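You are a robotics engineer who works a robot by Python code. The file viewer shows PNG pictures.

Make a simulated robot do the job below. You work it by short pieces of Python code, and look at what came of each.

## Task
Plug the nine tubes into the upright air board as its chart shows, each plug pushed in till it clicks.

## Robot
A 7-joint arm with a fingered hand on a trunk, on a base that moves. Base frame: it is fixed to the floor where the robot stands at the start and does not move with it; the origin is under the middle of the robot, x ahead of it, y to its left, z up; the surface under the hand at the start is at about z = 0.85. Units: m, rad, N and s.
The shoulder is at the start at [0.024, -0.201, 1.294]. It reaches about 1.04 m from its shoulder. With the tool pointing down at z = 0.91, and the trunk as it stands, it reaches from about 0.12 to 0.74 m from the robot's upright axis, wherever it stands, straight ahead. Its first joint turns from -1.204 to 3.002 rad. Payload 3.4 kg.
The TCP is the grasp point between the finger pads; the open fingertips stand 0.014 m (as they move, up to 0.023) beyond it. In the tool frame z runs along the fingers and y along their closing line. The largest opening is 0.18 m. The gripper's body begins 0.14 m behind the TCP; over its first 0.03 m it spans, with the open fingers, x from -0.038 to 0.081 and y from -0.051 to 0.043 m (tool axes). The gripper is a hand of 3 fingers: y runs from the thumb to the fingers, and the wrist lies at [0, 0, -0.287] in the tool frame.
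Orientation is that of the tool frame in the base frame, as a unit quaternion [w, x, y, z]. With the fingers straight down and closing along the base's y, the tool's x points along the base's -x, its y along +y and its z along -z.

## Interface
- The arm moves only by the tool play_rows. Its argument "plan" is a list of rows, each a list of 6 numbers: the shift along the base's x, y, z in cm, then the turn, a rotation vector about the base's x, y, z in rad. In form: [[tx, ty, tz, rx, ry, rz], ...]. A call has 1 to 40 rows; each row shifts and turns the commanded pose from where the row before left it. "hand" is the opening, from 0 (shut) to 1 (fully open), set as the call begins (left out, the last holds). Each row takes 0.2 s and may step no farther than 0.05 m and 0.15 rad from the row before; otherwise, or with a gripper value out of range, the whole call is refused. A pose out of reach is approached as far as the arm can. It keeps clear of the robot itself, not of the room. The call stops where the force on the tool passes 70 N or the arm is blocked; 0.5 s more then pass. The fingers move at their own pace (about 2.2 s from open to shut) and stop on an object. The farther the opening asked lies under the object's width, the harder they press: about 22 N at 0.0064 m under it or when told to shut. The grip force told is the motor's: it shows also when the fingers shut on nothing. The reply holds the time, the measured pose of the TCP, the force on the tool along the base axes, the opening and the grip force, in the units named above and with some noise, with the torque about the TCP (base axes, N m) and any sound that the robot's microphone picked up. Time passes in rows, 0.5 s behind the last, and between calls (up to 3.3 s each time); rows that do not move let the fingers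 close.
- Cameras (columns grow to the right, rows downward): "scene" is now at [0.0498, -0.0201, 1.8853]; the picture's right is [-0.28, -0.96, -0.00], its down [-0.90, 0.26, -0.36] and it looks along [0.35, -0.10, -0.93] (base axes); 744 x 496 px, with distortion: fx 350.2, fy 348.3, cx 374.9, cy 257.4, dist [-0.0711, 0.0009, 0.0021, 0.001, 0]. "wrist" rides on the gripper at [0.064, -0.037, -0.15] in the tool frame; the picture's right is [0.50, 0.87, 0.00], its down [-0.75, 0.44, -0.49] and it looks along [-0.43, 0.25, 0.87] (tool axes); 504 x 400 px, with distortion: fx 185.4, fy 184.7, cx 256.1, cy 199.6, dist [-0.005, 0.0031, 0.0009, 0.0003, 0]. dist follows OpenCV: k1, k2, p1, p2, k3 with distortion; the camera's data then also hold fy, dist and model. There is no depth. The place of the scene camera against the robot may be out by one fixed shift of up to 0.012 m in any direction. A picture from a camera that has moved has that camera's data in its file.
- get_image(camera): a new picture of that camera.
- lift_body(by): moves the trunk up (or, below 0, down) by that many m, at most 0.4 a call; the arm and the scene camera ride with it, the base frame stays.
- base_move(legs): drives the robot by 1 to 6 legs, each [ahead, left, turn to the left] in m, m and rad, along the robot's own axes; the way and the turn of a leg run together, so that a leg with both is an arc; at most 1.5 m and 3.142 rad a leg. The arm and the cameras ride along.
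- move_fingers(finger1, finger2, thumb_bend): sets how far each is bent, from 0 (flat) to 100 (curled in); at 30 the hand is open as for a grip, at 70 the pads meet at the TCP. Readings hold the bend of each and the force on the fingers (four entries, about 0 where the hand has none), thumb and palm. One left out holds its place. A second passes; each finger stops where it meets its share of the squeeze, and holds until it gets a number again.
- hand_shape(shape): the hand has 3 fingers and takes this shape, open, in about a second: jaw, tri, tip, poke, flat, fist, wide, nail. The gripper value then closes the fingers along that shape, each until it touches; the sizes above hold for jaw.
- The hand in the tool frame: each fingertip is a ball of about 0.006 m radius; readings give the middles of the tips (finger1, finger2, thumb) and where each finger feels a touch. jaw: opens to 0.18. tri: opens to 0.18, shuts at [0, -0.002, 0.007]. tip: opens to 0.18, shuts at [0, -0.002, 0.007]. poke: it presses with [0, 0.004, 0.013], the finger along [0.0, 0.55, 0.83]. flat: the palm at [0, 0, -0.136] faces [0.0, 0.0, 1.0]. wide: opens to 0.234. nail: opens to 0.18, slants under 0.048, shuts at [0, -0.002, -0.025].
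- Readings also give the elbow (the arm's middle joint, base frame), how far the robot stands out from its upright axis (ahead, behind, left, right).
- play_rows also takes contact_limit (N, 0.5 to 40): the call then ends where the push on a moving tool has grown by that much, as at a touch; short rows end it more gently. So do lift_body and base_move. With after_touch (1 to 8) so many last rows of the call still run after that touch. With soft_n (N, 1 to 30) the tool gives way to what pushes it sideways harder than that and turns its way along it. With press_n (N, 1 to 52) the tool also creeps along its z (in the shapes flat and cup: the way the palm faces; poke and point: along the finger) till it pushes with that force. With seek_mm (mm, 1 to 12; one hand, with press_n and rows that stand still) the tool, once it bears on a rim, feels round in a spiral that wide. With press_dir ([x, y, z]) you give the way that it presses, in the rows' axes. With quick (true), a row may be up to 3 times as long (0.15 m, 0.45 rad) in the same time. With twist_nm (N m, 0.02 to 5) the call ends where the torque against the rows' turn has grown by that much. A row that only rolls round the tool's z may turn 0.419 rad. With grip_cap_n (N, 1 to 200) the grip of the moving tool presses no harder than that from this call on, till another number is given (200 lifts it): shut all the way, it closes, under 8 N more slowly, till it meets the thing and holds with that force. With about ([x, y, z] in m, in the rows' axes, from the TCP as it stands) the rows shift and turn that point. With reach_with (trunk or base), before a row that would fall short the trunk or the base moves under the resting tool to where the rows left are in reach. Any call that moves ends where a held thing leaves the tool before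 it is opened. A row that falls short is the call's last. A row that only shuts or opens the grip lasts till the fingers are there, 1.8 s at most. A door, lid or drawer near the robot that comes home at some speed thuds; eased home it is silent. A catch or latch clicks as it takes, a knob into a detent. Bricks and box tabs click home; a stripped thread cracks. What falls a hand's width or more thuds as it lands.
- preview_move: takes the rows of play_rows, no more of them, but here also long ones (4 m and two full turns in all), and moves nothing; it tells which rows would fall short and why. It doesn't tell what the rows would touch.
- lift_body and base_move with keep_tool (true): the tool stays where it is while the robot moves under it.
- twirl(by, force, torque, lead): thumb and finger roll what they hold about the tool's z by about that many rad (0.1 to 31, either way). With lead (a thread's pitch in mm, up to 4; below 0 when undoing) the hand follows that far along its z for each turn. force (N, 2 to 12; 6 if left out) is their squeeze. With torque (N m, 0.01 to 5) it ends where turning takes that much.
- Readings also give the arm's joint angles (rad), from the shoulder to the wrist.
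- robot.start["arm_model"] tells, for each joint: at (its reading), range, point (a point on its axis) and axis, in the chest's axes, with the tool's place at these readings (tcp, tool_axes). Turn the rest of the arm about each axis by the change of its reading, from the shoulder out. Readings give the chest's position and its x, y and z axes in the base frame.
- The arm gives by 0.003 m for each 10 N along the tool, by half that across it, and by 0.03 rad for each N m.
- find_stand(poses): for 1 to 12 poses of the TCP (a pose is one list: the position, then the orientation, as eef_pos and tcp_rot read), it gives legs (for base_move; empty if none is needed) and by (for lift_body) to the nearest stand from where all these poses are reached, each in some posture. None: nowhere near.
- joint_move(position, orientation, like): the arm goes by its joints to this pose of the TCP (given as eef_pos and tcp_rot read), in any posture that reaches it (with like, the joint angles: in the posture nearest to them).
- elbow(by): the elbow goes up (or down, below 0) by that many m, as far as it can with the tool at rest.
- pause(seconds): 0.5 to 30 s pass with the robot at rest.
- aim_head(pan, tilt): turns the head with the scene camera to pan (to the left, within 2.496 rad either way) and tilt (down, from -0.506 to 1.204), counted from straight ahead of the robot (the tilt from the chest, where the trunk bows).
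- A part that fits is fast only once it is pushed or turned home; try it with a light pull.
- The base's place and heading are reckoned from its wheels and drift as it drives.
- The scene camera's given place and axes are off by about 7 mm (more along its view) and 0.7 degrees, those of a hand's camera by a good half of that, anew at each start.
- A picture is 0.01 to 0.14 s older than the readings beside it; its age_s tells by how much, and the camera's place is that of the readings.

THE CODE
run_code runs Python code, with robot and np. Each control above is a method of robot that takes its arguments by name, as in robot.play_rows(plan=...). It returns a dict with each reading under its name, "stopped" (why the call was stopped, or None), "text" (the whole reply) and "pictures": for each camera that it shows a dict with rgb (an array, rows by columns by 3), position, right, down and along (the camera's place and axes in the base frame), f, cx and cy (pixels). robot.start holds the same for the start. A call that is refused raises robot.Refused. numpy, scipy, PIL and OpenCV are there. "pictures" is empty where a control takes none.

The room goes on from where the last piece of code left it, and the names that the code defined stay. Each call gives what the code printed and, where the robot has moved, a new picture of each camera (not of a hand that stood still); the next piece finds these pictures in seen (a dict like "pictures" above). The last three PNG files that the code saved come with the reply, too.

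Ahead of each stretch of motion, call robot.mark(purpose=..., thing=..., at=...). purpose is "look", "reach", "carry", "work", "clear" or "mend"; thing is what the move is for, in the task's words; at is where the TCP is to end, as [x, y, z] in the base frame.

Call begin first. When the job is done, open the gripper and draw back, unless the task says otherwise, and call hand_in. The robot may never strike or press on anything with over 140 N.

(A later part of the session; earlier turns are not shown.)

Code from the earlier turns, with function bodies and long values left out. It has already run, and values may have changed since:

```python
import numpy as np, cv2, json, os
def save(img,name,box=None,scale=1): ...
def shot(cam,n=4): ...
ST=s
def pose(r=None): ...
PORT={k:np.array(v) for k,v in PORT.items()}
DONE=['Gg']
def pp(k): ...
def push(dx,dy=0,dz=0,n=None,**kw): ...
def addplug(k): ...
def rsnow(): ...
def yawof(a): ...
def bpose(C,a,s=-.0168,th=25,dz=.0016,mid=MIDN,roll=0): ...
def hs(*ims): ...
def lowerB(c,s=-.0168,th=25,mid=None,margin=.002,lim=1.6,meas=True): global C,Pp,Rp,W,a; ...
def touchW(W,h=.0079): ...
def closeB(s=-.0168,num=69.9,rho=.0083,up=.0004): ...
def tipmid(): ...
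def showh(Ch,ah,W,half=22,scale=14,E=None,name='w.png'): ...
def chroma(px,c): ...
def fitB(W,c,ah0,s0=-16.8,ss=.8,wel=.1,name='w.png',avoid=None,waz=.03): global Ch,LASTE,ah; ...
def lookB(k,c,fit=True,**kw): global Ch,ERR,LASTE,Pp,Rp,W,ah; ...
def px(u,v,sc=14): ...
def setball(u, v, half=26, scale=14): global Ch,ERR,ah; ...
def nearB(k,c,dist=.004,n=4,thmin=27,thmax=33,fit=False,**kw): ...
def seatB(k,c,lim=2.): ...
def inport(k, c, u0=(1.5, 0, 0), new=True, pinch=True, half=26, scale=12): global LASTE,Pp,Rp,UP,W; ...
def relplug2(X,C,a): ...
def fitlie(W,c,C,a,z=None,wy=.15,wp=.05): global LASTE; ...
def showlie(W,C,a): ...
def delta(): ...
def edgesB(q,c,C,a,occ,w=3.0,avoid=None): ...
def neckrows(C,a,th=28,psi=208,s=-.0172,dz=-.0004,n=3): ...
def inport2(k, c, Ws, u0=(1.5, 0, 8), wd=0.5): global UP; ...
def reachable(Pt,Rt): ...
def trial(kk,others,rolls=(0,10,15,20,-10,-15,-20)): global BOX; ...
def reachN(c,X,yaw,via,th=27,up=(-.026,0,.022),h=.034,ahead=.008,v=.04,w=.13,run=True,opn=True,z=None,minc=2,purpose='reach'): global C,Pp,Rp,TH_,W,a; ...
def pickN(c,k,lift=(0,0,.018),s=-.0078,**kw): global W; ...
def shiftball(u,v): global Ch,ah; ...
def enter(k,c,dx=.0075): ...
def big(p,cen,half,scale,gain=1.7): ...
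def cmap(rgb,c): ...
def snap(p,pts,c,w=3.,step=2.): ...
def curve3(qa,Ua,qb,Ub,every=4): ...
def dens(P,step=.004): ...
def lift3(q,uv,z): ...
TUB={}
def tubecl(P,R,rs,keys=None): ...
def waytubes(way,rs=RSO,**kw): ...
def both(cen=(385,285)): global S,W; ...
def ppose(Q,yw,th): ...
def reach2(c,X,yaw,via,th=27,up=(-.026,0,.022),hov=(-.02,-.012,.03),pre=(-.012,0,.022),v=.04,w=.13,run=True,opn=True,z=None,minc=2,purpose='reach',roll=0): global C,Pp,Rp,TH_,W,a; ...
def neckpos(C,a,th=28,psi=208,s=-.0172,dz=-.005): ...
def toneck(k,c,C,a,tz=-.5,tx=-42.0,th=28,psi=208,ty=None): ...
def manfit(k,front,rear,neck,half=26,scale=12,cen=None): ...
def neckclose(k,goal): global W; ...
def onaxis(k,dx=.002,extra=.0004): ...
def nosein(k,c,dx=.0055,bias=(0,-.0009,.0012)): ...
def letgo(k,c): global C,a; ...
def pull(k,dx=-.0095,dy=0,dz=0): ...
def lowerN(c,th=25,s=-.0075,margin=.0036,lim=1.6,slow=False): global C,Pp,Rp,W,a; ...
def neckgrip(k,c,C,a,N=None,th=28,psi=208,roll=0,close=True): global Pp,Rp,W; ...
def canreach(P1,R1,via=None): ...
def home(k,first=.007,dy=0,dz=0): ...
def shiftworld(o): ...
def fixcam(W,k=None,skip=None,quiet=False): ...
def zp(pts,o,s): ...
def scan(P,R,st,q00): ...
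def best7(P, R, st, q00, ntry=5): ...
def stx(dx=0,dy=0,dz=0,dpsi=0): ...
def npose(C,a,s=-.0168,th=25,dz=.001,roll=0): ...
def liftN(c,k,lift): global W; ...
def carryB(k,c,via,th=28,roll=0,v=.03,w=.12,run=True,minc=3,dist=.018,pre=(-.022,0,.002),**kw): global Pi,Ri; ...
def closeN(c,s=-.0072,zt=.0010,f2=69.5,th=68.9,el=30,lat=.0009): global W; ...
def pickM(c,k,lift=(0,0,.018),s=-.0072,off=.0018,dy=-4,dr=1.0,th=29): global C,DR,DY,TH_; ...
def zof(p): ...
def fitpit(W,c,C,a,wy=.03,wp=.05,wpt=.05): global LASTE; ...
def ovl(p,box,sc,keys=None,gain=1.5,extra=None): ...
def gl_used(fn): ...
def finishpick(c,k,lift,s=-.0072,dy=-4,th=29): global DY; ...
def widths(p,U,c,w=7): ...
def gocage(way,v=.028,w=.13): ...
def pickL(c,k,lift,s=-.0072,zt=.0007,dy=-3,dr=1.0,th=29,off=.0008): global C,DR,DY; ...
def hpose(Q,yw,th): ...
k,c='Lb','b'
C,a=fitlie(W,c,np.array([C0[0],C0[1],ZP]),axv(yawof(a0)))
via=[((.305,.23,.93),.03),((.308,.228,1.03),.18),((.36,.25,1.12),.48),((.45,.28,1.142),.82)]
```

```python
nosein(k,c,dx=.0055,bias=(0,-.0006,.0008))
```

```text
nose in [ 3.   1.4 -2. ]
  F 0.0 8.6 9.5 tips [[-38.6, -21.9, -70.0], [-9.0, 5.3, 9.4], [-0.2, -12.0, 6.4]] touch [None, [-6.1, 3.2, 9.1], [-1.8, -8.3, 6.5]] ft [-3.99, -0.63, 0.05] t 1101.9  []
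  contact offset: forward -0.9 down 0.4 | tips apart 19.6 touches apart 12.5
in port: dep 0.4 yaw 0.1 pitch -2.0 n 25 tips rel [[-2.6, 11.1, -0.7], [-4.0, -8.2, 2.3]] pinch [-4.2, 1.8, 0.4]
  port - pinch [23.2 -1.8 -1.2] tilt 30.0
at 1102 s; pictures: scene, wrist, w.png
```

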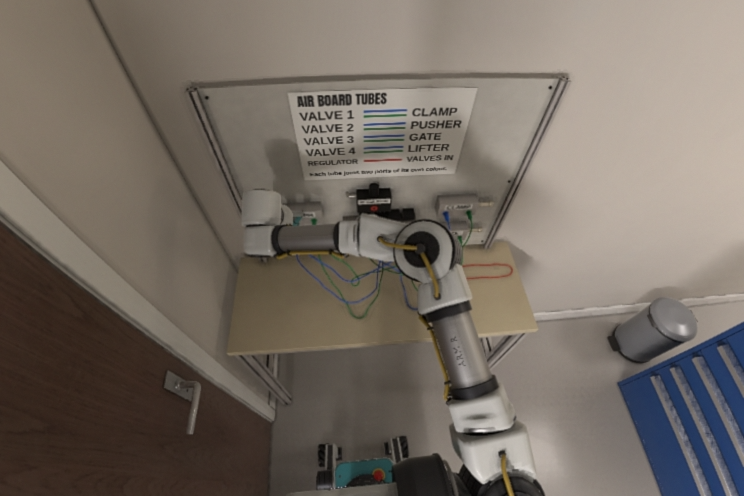

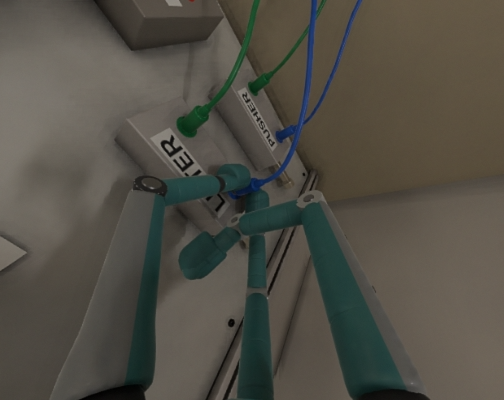

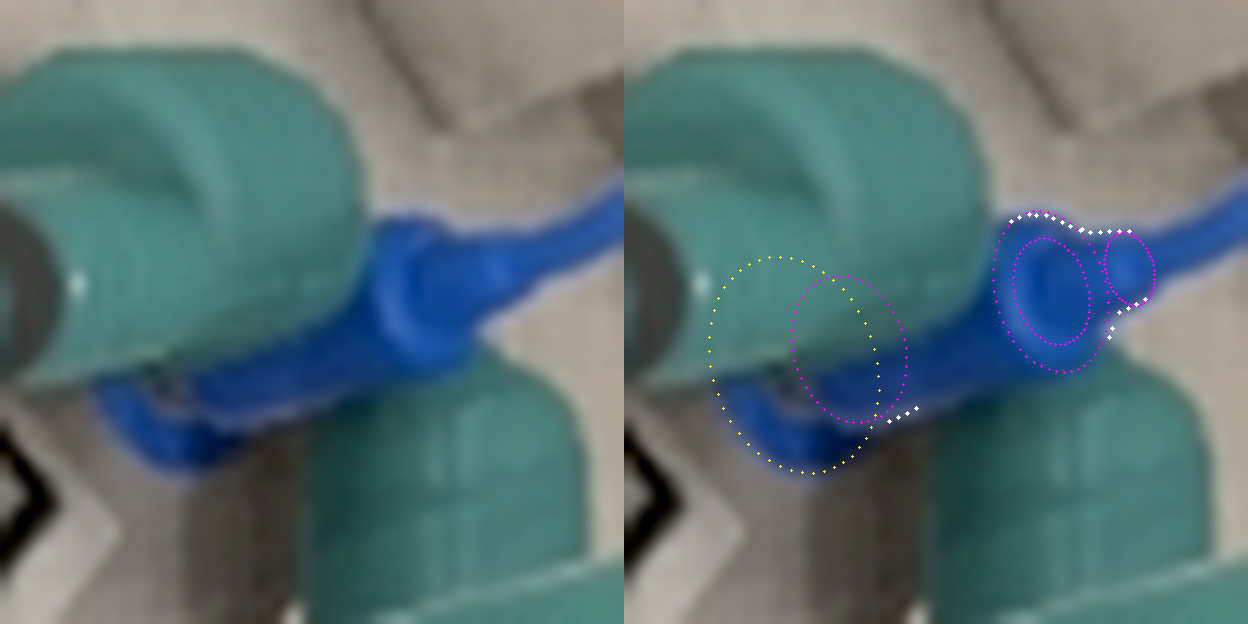

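```python
push(.0023,-.0002,-.0008);delta();inport(k,c,(1.6,0,0),wd=.3);pp(k)
```

```text
F 0.0 8.8 9.8 tips [[-38.6, -21.9, -70.0], [-7.6, 6.1, 8.2], [-0.9, -10.7, 6.0]] touch [None, [-6.2, 3.7, 10.0], [-0.6, -7.7, 7.3]] ft [-5.09, -0.88, 0.28] t 1102.8  []
  contact offset: forward 0.0 down 1.8 | tips apart 18.2 touches apart 13.0
in port: dep 2.0 yaw -0.2 pitch 2.1 n 26 tips rel [[-5.4, 10.6, 0.5], [-4.6, -7.4, 3.6]] pinch [-5.0, 1.4, 0.3]
  port - pinch [22.6 -1.5  0.6] tilt 30.1
at 1103 s; pictures: scene, wrist, w.png
```

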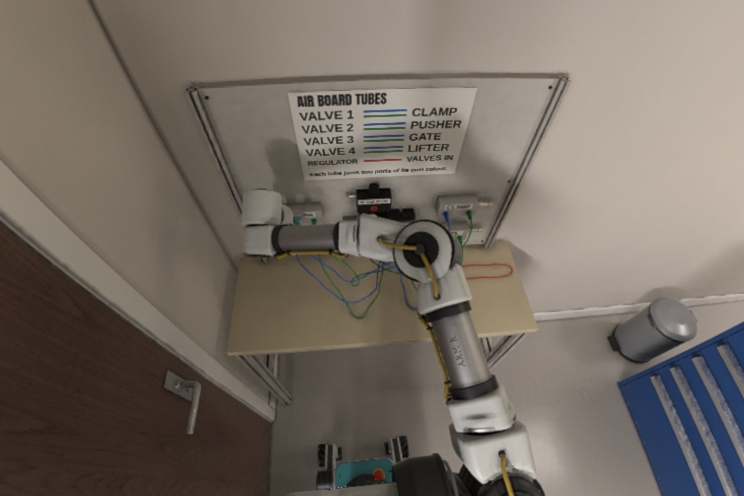

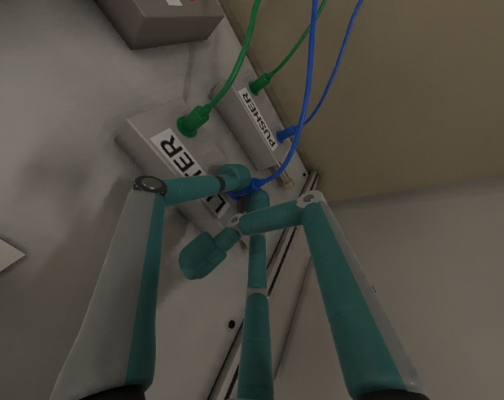

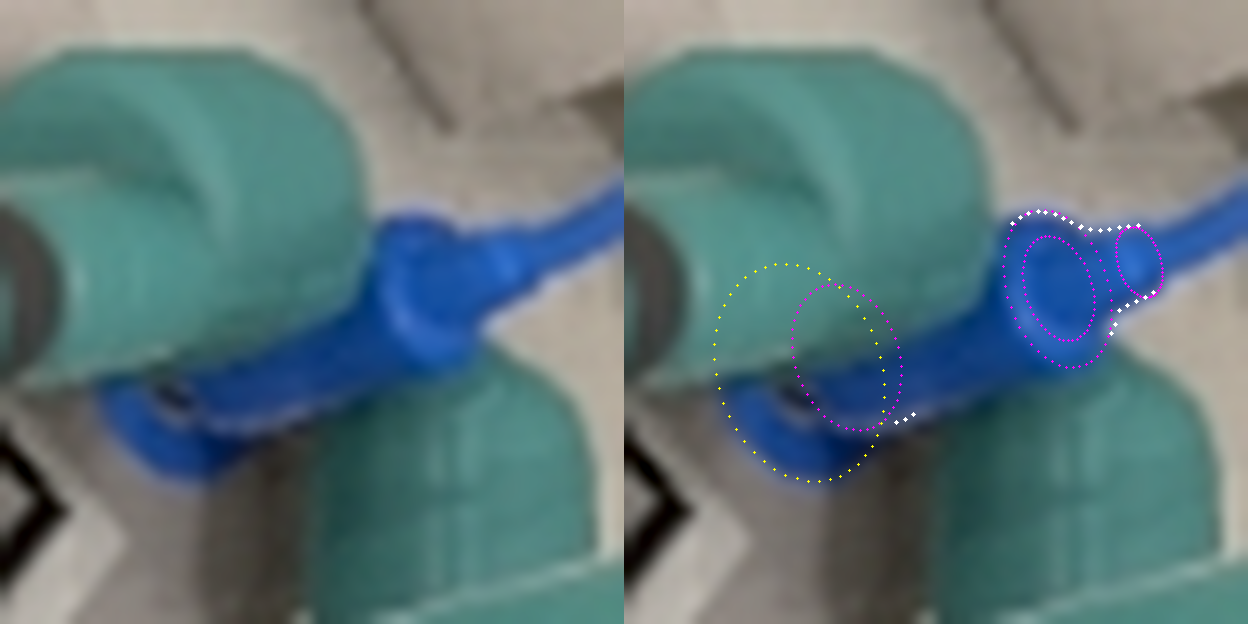

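```python
push(.0008,-.001,-.0028,n=3);delta();inport(k,c,(2.2,2,6),wd=.3);pp(k)
```

```text
F 0.0 9.1 10.0 tips [[-38.6, -21.9, -70.0], [-7.6, 6.1, 8.2], [-0.9, -10.7, 6.0]] touch [None, [-4.8, 4.2, 9.0], [-1.5, -7.7, 7.1]] ft [-6.64, -1.27, 0.63] t 1103.9  []
  contact offset: forward -0.6 down 1.4 | tips apart 18.2 touches apart 12.5
in port: dep 2.1 yaw 2.6 pitch 4.8 n 24 tips rel [[-4.5, 10.5, 0.1], [-4.4, -7.4, 3.2]] pinch [-5.2, 1.5, 0.3]
  port - pinch [22.6 -0.4  1.8] tilt 30.1
at 1104 s; pictures: scene, wrist, w.png
```

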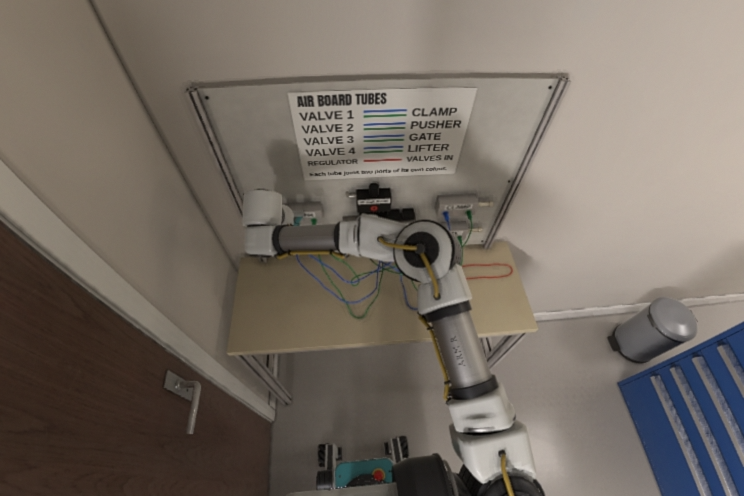

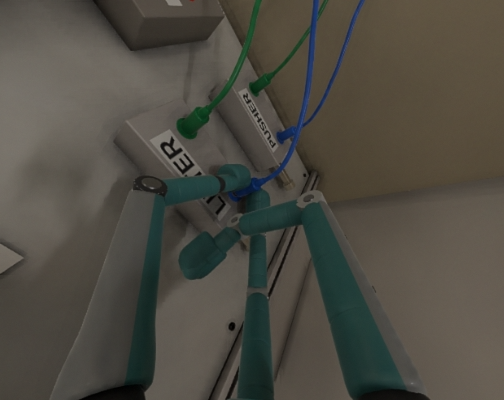

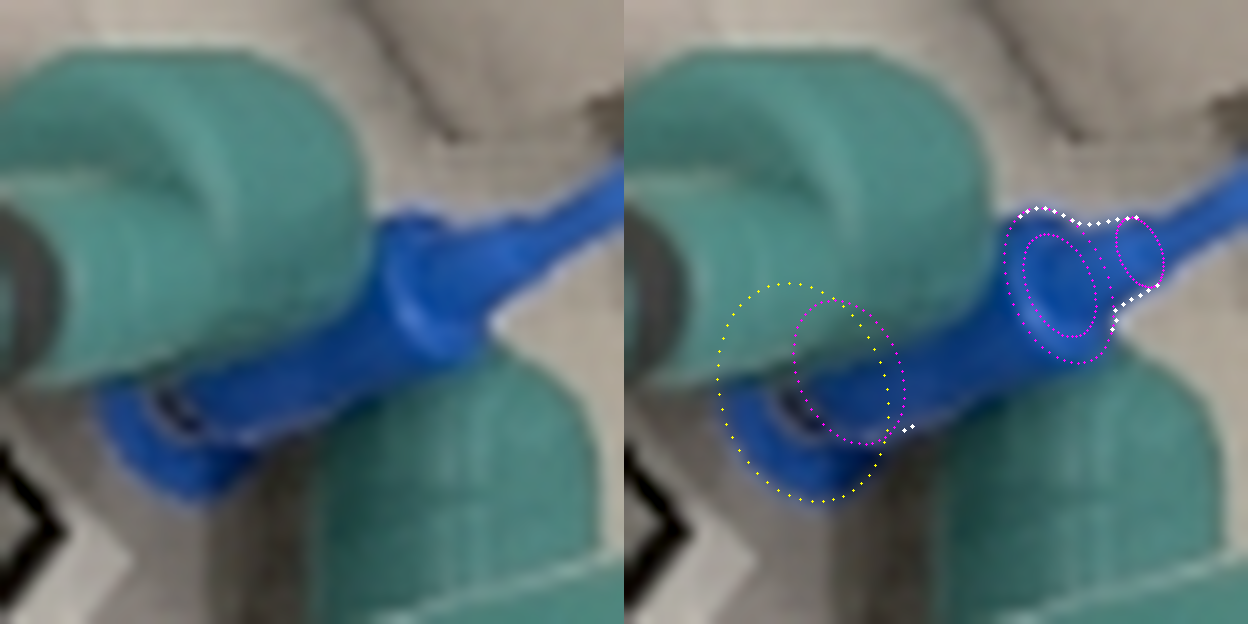

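```python
letgo(k,c);n0=(C-.0172*a-PORT[k])*1e3;neckgrip(k,c,C,a,N=(-34.1,n0[1]+.3,-5.0),close=None)
```

```text
F 0.0 0.0 0.0 tips [[-38.6, -21.9, -70.0], [-13.3, 7.3, 7.3], [-0.4, -14.5, 6.2]] touch [None, None, None] ft [-1.89, -0.27, 0.24] t 1105.0  []
in port: dep 2.5 yaw 3.3 pitch 4.8 n 39 tips rel [[3.0, 13.4, 1.7], [0.1, -11.8, 2.6]] 
tool-port [-25.7  -0.3   2.5] neck [-41.8  -2.    1.9]
  neck [-34.1  -2.1  -3.1] goal [-34.1  -1.8  -5. ] move [-16.6  -1.3  -2.6] [ 0.7  2.2 -0.1] L 22.7 #21
    tips [[-4.5, 13.3, 1.9], [-7.4, -11.9, 2.7]]
    tips [[-11.1, 13.1, 1.3], [-14.1, -12.0, 2.1]]
    tips [[-13.7, 12.9, 0.5], [-16.6, -12.3, 1.2]]
at 1105 s; pictures: scene, wrist, w.png
```

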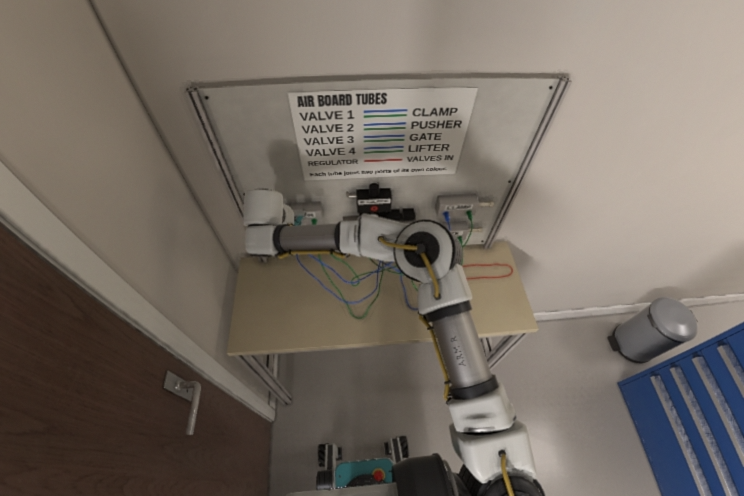

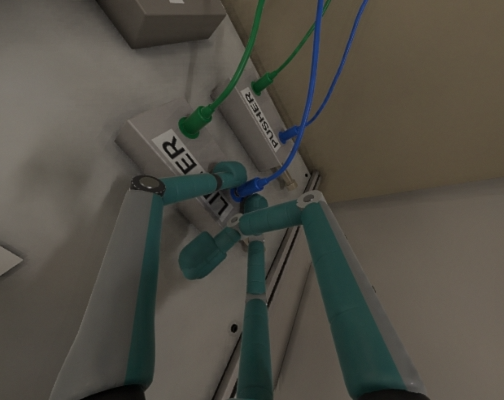

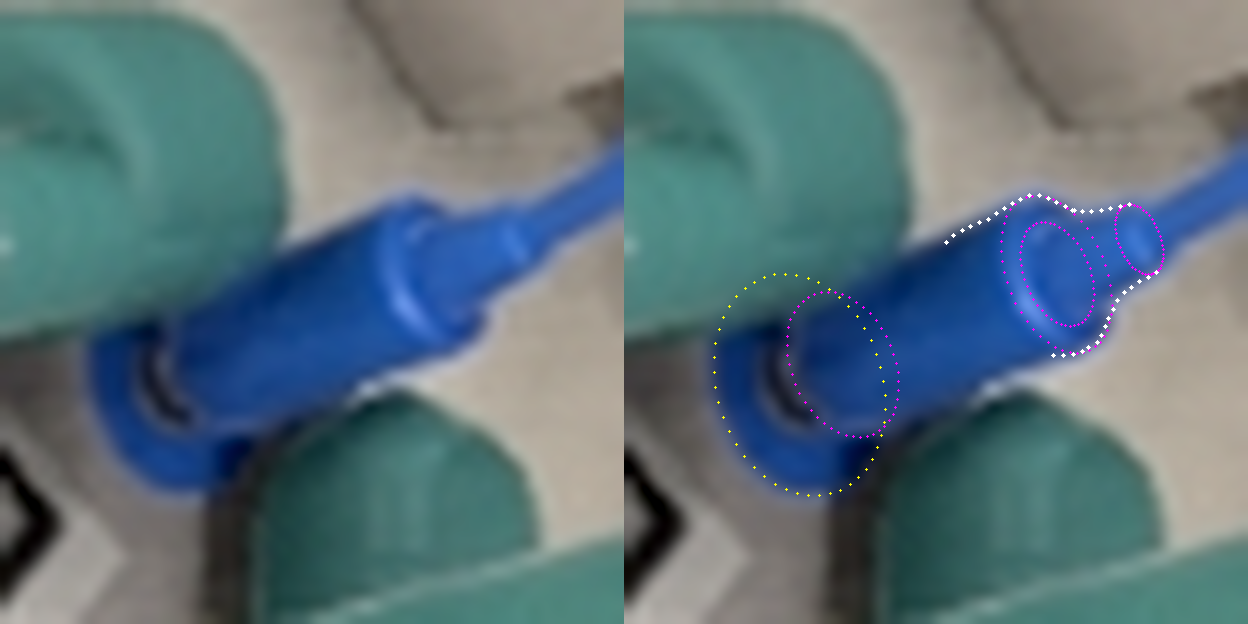

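```python
import inspect
robot.mark(purpose='reach',thing='neck of the blue plug in port LIFTER',at=(PORT[k]+[-.037,-.003,-.002]).round(3).tolist())
ok=neckgrip(k,c,C,a,N=(-34.1,n0[1]+.3,-4.8));print(ok)
```

```text
neck [-34.1  -2.1  -3.1] goal [-34.1  -1.8  -4.8] move [-16.6  -1.3  -2.4] [ 0.7  2.2 -0.1] L 22.7 #21
    tips [[-4.5, 13.3, 1.9], [-7.4, -11.9, 2.8]]
    tips [[-11.1, 13.1, 1.4], [-14.1, -12.0, 2.2]]
    tips [[-13.7, 12.9, 0.7], [-16.6, -12.3, 1.4]]
  F 0.1 0.1 0.0 tips [[-38.6, -21.9, -70.0], [-13.3, 7.3, 7.3], [-0.4, -14.5, 6.2]] touch [None, None, None] ft [0.7, 0.1, -0.2] t 1106.0  []
  off [-0.1 -0.4  0.6]
  F 0.1 6.6 6.5 tips [[-38.6, -21.9, -70.0], [-6.6, 5.5, 8.2], [0.4, -6.3, 8.2]] touch [None, [-4.7, 0.9, 7.6], [-2.0, -4.2, 7.7]] ft [0.52, -0.1, 0.4] t 1107.0  []
  port - pinch [34.7  0.8  5.2] tilt 28.0
tool-port [-41.5  -0.9  -0.2]
True
at 1107 s; pictures: scene, wrist, w.png
```

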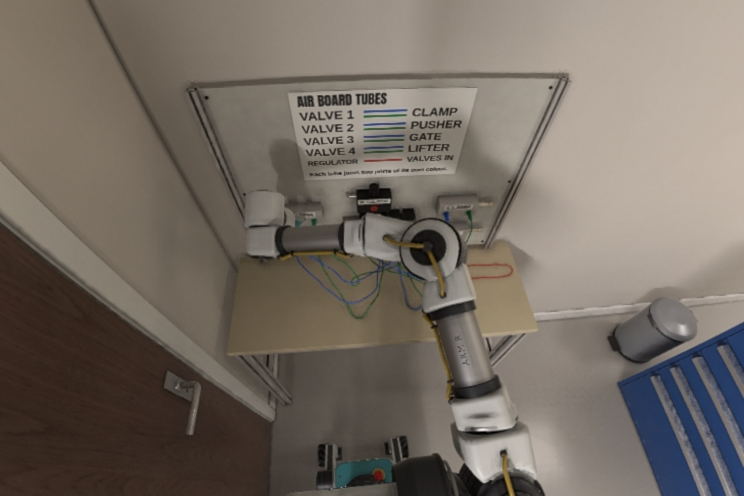

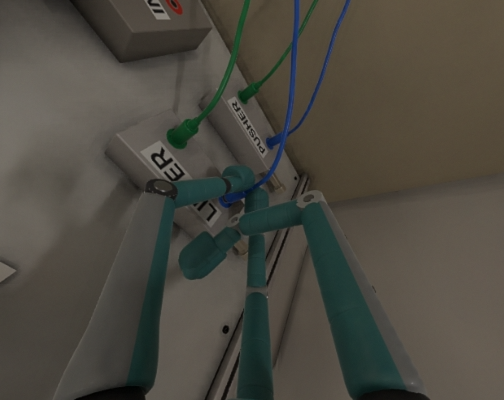

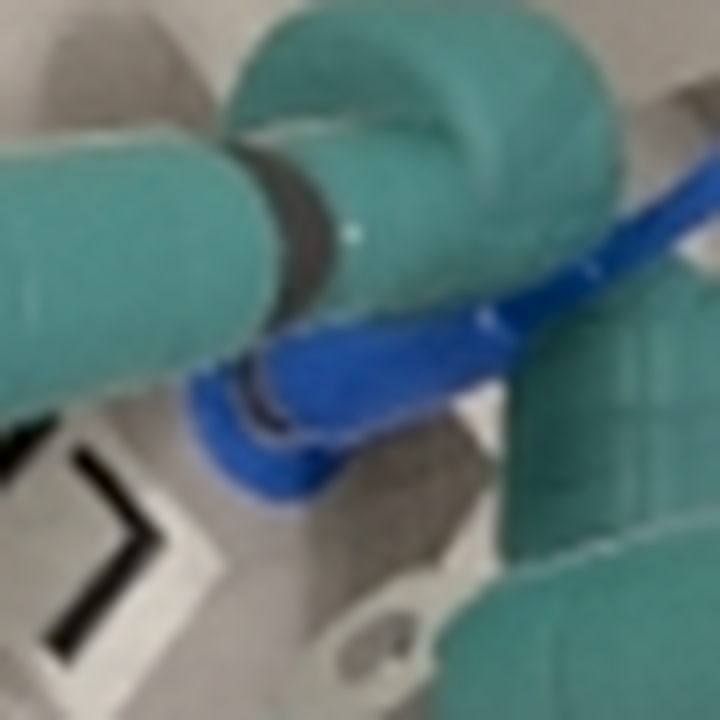

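```python
robot.mark(purpose='work',thing='press the blue plug home in port LIFTER',at=(PORT[k]+[-.03,0,.005]).round(3).tolist())
v=onaxis(k,extra=.001)
```

```text
F 0.0 7.5 7.9 tips [[-38.6, -21.9, -70.0], [-6.2, 6.2, 8.3], [-0.6, -7.6, 7.3]] touch [None, [-5.2, 2.3, 7.6], [-1.7, -4.4, 7.8]] ft [-2.49, -0.72, -0.51] t 1108.1  []
  port - pinch [33.9 -1.  -0.5] tilt 28.0
tool-port [-40.7   0.2   5.6]
at 1108 s; pictures: scene, wrist, w.png
```

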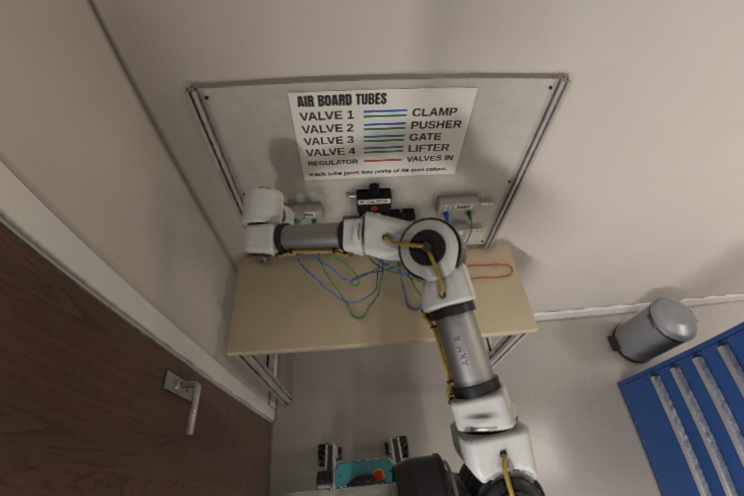

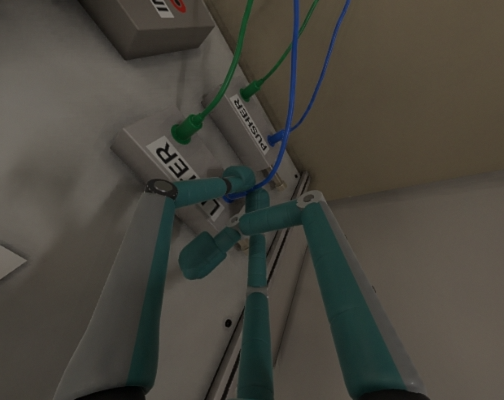

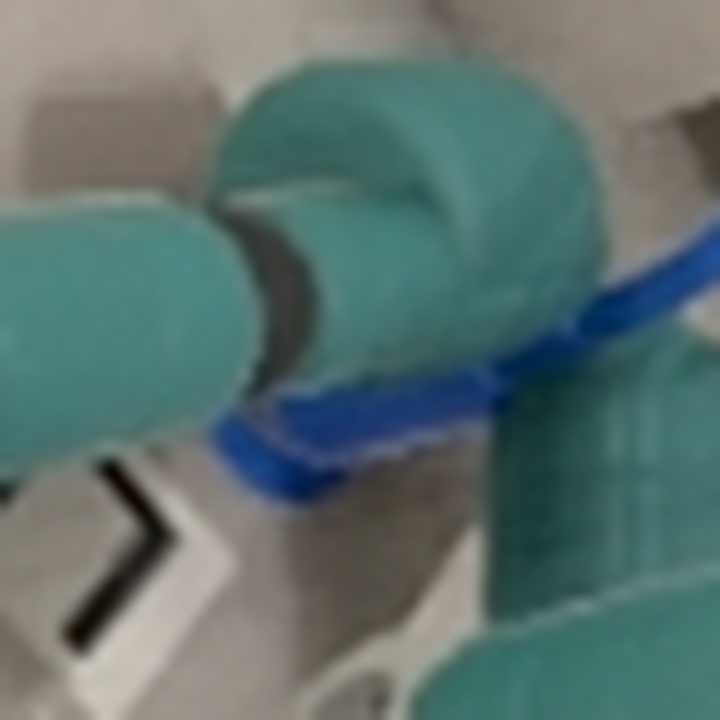

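```python
h=home(k,.0075,-.0004,.0004);print(h)
```

```text
F 0.1 5.3 10.7 tips [[-38.6, -21.9, -70.0], [-6.2, 9.2, 8.8], [0.4, -3.5, 6.7]] touch [None, [-6.4, 5.0, 9.0], [-4.1, -5.4, 10.5]] ft [-11.01, -1.02, -0.14] t 1109.9  []
  port - pinch [28.2 -2.2 -0.6] tilt 27.8
tool-port [-36.9  -0.2   7. ] False
   ['heard: snap']
  F 0.0 7.8 7.5 tips [[-38.6, -21.9, -70.0], [-4.5, 5.6, 8.9], [-0.4, -6.0, 8.1]] touch [None, [-7.5, 2.3, 9.9], [-4.2, -7.2, 10.4]] ft [-9.88, -0.87, -0.39] t 1111.0  ['heard: snap']
  port - pinch [23.9  0.3  0.5] tilt 27.9
tool-port [-34.2  -1.    5.5] True
True
at 1111 s; pictures: scene, wrist, w.png
```

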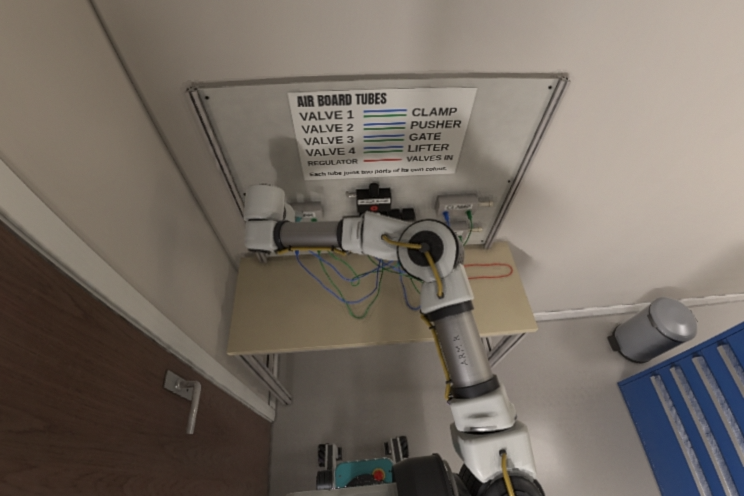

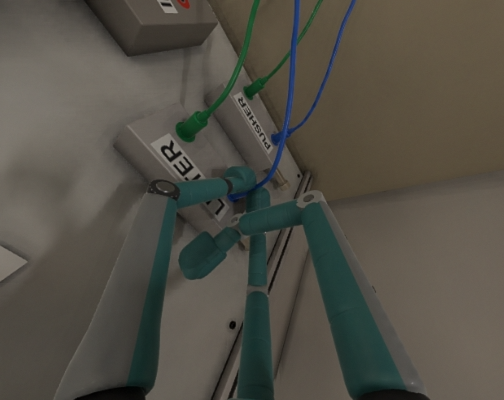

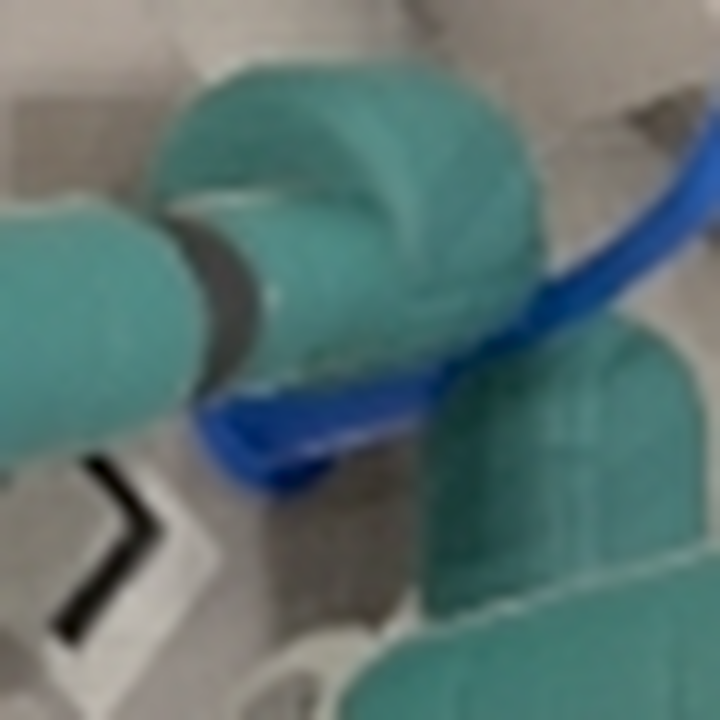

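```python
pull(k,-.0115,.0003,-.0008)
```

```text
F 0.0 0.0 0.0 tips [[-38.6, -21.9, -70.0], [-0.6, 5.2, 8.0], [-0.5, -8.5, 8.3]] touch [None, None, None] ft [1.34, 0.39, -0.69] t 1112.6  []
[1.8, -0.9, -0.8]
[-42.6  -2.6   4.9]
at 1113 s; pictures: scene, wrist, w.png
```

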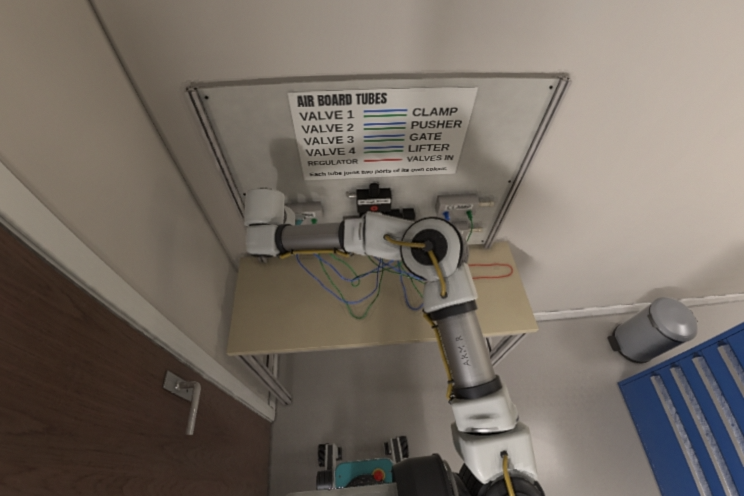

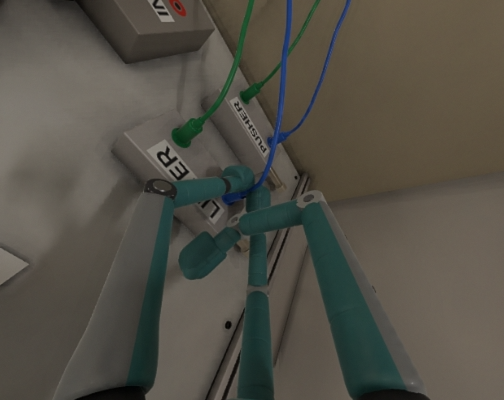

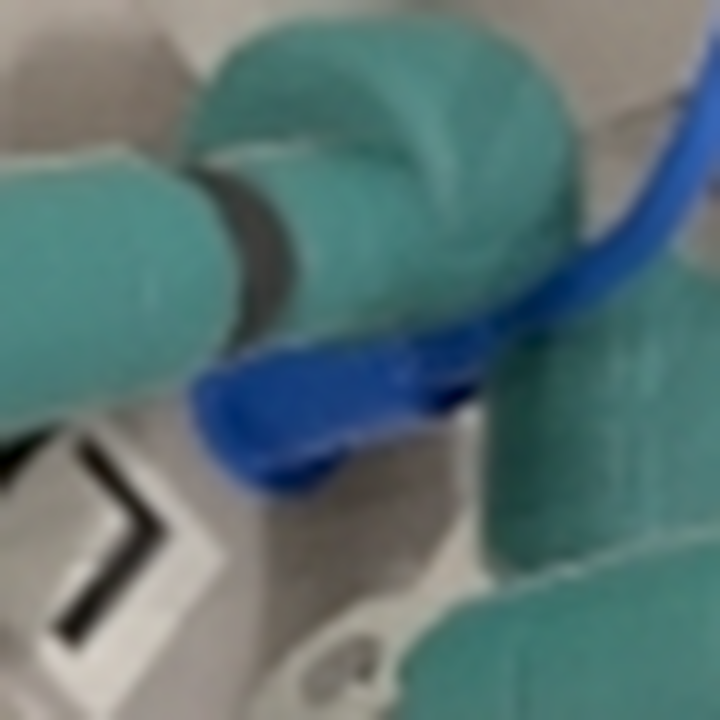

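```python
DONE.append(k);addplug(k);print(DONE)
import types
fs=[n for n,v in list(globals().items()) if isinstance(v,types.FunctionType)]
print(fs)
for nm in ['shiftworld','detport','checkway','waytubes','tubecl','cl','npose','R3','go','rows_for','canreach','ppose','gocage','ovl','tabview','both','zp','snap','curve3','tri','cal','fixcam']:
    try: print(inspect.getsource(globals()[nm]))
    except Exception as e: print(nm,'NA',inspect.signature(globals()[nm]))
print(pose());print(ST['text'])
```

```text
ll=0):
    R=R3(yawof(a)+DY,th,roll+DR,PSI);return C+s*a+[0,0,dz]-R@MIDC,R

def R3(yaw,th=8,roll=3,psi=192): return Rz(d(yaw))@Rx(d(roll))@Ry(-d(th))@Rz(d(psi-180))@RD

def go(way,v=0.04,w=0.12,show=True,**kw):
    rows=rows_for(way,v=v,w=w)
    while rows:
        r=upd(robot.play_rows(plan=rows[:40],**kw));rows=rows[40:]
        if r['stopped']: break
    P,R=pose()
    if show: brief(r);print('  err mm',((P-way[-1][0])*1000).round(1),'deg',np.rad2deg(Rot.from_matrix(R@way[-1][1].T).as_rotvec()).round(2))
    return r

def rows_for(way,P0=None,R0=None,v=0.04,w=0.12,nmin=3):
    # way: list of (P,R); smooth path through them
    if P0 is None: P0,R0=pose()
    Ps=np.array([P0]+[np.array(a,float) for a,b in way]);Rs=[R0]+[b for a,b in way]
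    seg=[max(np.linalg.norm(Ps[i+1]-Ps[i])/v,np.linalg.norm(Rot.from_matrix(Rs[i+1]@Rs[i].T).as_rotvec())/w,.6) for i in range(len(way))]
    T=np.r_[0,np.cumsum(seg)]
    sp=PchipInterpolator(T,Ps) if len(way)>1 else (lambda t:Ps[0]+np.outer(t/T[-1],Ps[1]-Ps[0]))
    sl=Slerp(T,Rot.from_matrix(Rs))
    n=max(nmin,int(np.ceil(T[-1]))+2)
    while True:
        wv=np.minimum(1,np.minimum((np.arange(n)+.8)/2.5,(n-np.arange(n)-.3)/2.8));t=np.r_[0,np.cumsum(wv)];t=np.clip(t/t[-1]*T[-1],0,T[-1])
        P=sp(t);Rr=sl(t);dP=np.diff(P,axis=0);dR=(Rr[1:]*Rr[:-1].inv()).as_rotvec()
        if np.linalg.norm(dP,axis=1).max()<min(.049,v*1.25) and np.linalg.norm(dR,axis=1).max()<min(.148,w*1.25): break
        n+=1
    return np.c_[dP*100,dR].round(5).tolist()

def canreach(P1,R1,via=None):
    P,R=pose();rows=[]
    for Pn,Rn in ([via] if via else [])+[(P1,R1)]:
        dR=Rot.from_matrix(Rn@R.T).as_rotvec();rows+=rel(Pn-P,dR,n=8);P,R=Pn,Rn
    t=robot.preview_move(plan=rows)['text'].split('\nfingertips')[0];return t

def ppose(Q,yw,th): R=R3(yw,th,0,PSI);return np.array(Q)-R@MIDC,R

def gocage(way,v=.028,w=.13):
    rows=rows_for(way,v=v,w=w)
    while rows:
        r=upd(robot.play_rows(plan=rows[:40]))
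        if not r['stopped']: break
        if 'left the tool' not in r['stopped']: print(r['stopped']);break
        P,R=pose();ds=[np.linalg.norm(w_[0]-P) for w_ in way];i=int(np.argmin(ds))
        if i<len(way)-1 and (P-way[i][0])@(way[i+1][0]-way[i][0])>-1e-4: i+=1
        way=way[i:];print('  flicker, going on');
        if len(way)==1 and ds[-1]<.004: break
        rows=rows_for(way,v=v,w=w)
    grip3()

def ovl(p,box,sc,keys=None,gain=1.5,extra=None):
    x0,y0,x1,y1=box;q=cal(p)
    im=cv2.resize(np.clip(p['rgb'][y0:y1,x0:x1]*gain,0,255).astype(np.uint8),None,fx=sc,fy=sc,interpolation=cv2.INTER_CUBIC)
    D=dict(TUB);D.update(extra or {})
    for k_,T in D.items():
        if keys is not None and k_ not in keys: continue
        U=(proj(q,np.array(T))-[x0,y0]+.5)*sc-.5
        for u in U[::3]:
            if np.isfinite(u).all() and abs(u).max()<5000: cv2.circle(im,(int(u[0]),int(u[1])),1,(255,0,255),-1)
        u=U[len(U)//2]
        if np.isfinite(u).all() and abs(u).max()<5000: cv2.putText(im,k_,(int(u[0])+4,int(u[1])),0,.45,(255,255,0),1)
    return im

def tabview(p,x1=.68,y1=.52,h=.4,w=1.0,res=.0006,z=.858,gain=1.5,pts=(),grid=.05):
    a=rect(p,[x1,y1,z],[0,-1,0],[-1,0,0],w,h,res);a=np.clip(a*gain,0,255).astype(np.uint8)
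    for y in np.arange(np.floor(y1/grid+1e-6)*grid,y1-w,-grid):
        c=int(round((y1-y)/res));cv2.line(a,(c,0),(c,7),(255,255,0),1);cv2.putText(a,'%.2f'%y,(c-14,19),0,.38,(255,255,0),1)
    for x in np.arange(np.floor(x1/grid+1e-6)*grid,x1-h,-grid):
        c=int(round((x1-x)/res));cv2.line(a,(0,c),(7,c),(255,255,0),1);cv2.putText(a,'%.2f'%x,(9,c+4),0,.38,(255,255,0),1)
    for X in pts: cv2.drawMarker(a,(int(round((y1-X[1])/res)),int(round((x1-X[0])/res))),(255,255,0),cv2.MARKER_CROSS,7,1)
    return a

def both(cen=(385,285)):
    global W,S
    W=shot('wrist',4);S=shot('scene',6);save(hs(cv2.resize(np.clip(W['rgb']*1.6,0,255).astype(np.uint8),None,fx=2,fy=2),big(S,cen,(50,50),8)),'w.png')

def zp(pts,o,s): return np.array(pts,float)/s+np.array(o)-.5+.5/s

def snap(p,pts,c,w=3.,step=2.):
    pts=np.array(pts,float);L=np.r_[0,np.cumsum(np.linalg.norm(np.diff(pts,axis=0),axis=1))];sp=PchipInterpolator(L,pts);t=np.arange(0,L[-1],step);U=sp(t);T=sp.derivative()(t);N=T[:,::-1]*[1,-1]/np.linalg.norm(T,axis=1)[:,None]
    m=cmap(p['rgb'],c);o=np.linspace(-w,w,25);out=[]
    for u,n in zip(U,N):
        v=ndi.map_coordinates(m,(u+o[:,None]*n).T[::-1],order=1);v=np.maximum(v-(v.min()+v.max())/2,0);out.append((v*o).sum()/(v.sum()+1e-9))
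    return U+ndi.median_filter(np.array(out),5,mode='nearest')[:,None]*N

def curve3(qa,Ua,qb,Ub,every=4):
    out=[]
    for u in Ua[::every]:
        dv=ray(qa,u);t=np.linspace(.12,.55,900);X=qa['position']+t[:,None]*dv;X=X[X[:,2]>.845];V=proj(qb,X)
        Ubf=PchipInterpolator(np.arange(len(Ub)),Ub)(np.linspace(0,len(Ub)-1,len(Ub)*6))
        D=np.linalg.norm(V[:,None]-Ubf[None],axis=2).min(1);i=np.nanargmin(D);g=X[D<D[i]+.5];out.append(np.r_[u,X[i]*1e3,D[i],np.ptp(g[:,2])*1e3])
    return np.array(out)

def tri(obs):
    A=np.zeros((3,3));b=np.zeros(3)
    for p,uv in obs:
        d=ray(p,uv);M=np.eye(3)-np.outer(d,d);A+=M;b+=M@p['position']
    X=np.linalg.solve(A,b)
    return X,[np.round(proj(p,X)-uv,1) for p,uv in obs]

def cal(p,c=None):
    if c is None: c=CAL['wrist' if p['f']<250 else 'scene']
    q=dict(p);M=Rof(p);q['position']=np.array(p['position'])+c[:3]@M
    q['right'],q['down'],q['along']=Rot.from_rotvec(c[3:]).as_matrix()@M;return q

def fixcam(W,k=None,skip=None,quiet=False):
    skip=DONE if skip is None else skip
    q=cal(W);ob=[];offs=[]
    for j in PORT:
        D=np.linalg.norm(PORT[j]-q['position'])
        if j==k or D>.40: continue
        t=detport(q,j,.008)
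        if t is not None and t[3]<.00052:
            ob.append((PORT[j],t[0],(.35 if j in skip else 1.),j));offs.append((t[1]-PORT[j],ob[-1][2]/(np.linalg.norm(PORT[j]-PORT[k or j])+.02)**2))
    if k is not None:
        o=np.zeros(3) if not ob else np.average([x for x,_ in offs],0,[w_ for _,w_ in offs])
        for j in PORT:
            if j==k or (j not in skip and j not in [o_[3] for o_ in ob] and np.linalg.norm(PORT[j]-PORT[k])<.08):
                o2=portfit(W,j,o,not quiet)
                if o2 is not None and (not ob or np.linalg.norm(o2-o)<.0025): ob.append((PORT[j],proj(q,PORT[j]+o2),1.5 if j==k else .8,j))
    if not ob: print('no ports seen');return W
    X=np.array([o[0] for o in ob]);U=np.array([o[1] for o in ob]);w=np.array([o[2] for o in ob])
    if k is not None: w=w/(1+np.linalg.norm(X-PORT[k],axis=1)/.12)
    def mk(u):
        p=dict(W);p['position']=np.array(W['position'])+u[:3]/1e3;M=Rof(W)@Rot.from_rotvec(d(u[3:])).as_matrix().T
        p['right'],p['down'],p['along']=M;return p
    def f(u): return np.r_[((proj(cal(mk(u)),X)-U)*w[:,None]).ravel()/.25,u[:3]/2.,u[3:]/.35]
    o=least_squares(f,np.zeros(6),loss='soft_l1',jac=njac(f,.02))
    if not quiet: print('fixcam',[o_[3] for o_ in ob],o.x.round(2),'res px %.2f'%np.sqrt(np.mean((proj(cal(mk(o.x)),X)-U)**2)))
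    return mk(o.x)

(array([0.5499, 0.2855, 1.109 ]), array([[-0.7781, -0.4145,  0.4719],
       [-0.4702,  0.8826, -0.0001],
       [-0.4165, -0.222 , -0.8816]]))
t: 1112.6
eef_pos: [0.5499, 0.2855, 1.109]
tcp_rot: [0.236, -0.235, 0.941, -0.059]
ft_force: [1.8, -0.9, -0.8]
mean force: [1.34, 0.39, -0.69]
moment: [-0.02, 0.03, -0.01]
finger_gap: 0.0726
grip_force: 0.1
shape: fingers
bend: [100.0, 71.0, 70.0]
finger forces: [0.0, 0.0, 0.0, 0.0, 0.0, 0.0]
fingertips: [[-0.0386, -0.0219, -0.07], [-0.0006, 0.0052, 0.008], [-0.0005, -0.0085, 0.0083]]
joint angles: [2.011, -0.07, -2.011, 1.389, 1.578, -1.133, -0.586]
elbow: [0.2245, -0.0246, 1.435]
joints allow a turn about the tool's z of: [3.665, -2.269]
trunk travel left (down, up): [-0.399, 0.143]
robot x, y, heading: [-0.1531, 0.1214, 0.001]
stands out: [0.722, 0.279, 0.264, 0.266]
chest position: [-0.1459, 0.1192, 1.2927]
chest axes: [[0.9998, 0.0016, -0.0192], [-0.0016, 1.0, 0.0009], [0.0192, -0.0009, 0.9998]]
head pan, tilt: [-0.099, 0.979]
at 1113 s; pictures: none, as the robot has not moved
```

```python
S=shot('scene',8)
im=cv2.resize(np.clip(S['rgb'][170:370,210:560]*1.4,0,255).astype(np.uint8),None,fx=4,fy=4,interpolation=cv2.INTER_CUBIC);save(im,'s.png')
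for k_,T in TUB.items():
    T=np.array(T);print(k_,len(T),T[::max(1,len(T)//8)].round(3).tolist())
```

```text
G2r 59 [[0.555, 0.019, 0.974], [0.527, 0.016, 0.969], [0.501, 0.017, 0.961], [0.476, 0.023, 0.948], [0.453, 0.032, 0.935], [0.432, 0.04, 0.919], [0.416, 0.055, 0.902], [0.399, 0.072, 0.888], [0.38, 0.089, 0.876]]
G1l 61 [[0.557, -0.025, 0.974], [0.529, -0.029, 0.973], [0.505, -0.039, 0.963], [0.485, -0.053, 0.949], [0.469, -0.069, 0.933], [0.451, -0.082, 0.915], [0.433, -0.094, 0.898], [0.414, -0.107, 0.881], [0.396, -0.123, 0.868]]
G2l 65 [[0.56, 0.217, 0.975], [0.529, 0.211, 0.97], [0.501, 0.201, 0.958], [0.479, 0.186, 0.94], [0.459, 0.17, 0.921], [0.44, 0.154, 0.9], [0.421, 0.138, 0.88], [0.397, 0.122, 0.864], [0.379, 0.099, 0.861]]
G1r 59 [[0.556, -0.251, 0.975], [0.528, -0.248, 0.97], [0.503, -0.242, 0.961], [0.481, -0.233, 0.946], [0.462, -0.223, 0.928], [0.444, -0.212, 0.909], [0.425, -0.199, 0.892], [0.407, -0.184, 0.878], [0.39, -0.164, 0.868]]
B2r 57 [[0.556, -0.18, 0.975], [0.528, -0.178, 0.971], [0.502, -0.173, 0.963], [0.478, -0.162, 0.952], [0.458, -0.149, 0.939], [0.438, -0.134, 0.925], [0.419, -0.12, 0.909], [0.401, -0.105, 0.895], [0.385, -0.084, 0.886]]
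B2l 59 [[0.556, -0.027, 1.023], [0.528, -0.029, 1.016], [0.505, -0.033, 1.002], [0.486, -0.038, 0.982], [0.466, -0.043, 0.963], [0.447, -0.048, 0.943], [0.427, -0.053, 0.923], [0.408, -0.06, 0.904], [0.39, -0.075, 0.89]]
LGl 127 [[0.556, 0.217, 1.105], [0.519, 0.191, 1.068], [0.502, 0.154, 1.023], [0.486, 0.114, 0.982], [0.448, 0.095, 0.95], [0.473, 0.096, 0.964], [0.481, 0.036, 0.966], [0.492, -0.023, 0.965], [0.527, -0.066, 0.972]]
RG 122 [[0.556, -0.251, 1.104], [0.513, -0.235, 1.068], [0.501, -0.219, 1.011], [0.491, -0.187, 0.964], [0.476, -0.134, 0.945], [0.474, -0.076, 0.957], [0.478, -0.018, 0.972], [0.496, 0.038, 0.978], [0.549, 0.064, 0.975]]
RB 113 [[0.556, 0.064, 1.024], [0.509, 0.039, 1.012], [0.481, -0.007, 0.998], [0.461, -0.056, 0.98], [0.45, -0.106, 0.96], [0.467, -0.156, 0.972], [0.496, -0.18, 1.012], [0.517, -0.185, 1.064], [0.554, -0.18, 1.103]]
LB 124 [[0.557, 0.289, 0.975], [0.512, 0.258, 0.953], [0.478, 0.217, 0.925], [0.442, 0.175, 0.9], [0.418, 0.124, 0.886], [0.425, 0.069, 0.907], [0.452, 0.037, 0.949], [0.49, 0.027, 0.994], [0.542, 0.019, 1.021]]
at 1113 s; pictures: s.png
```

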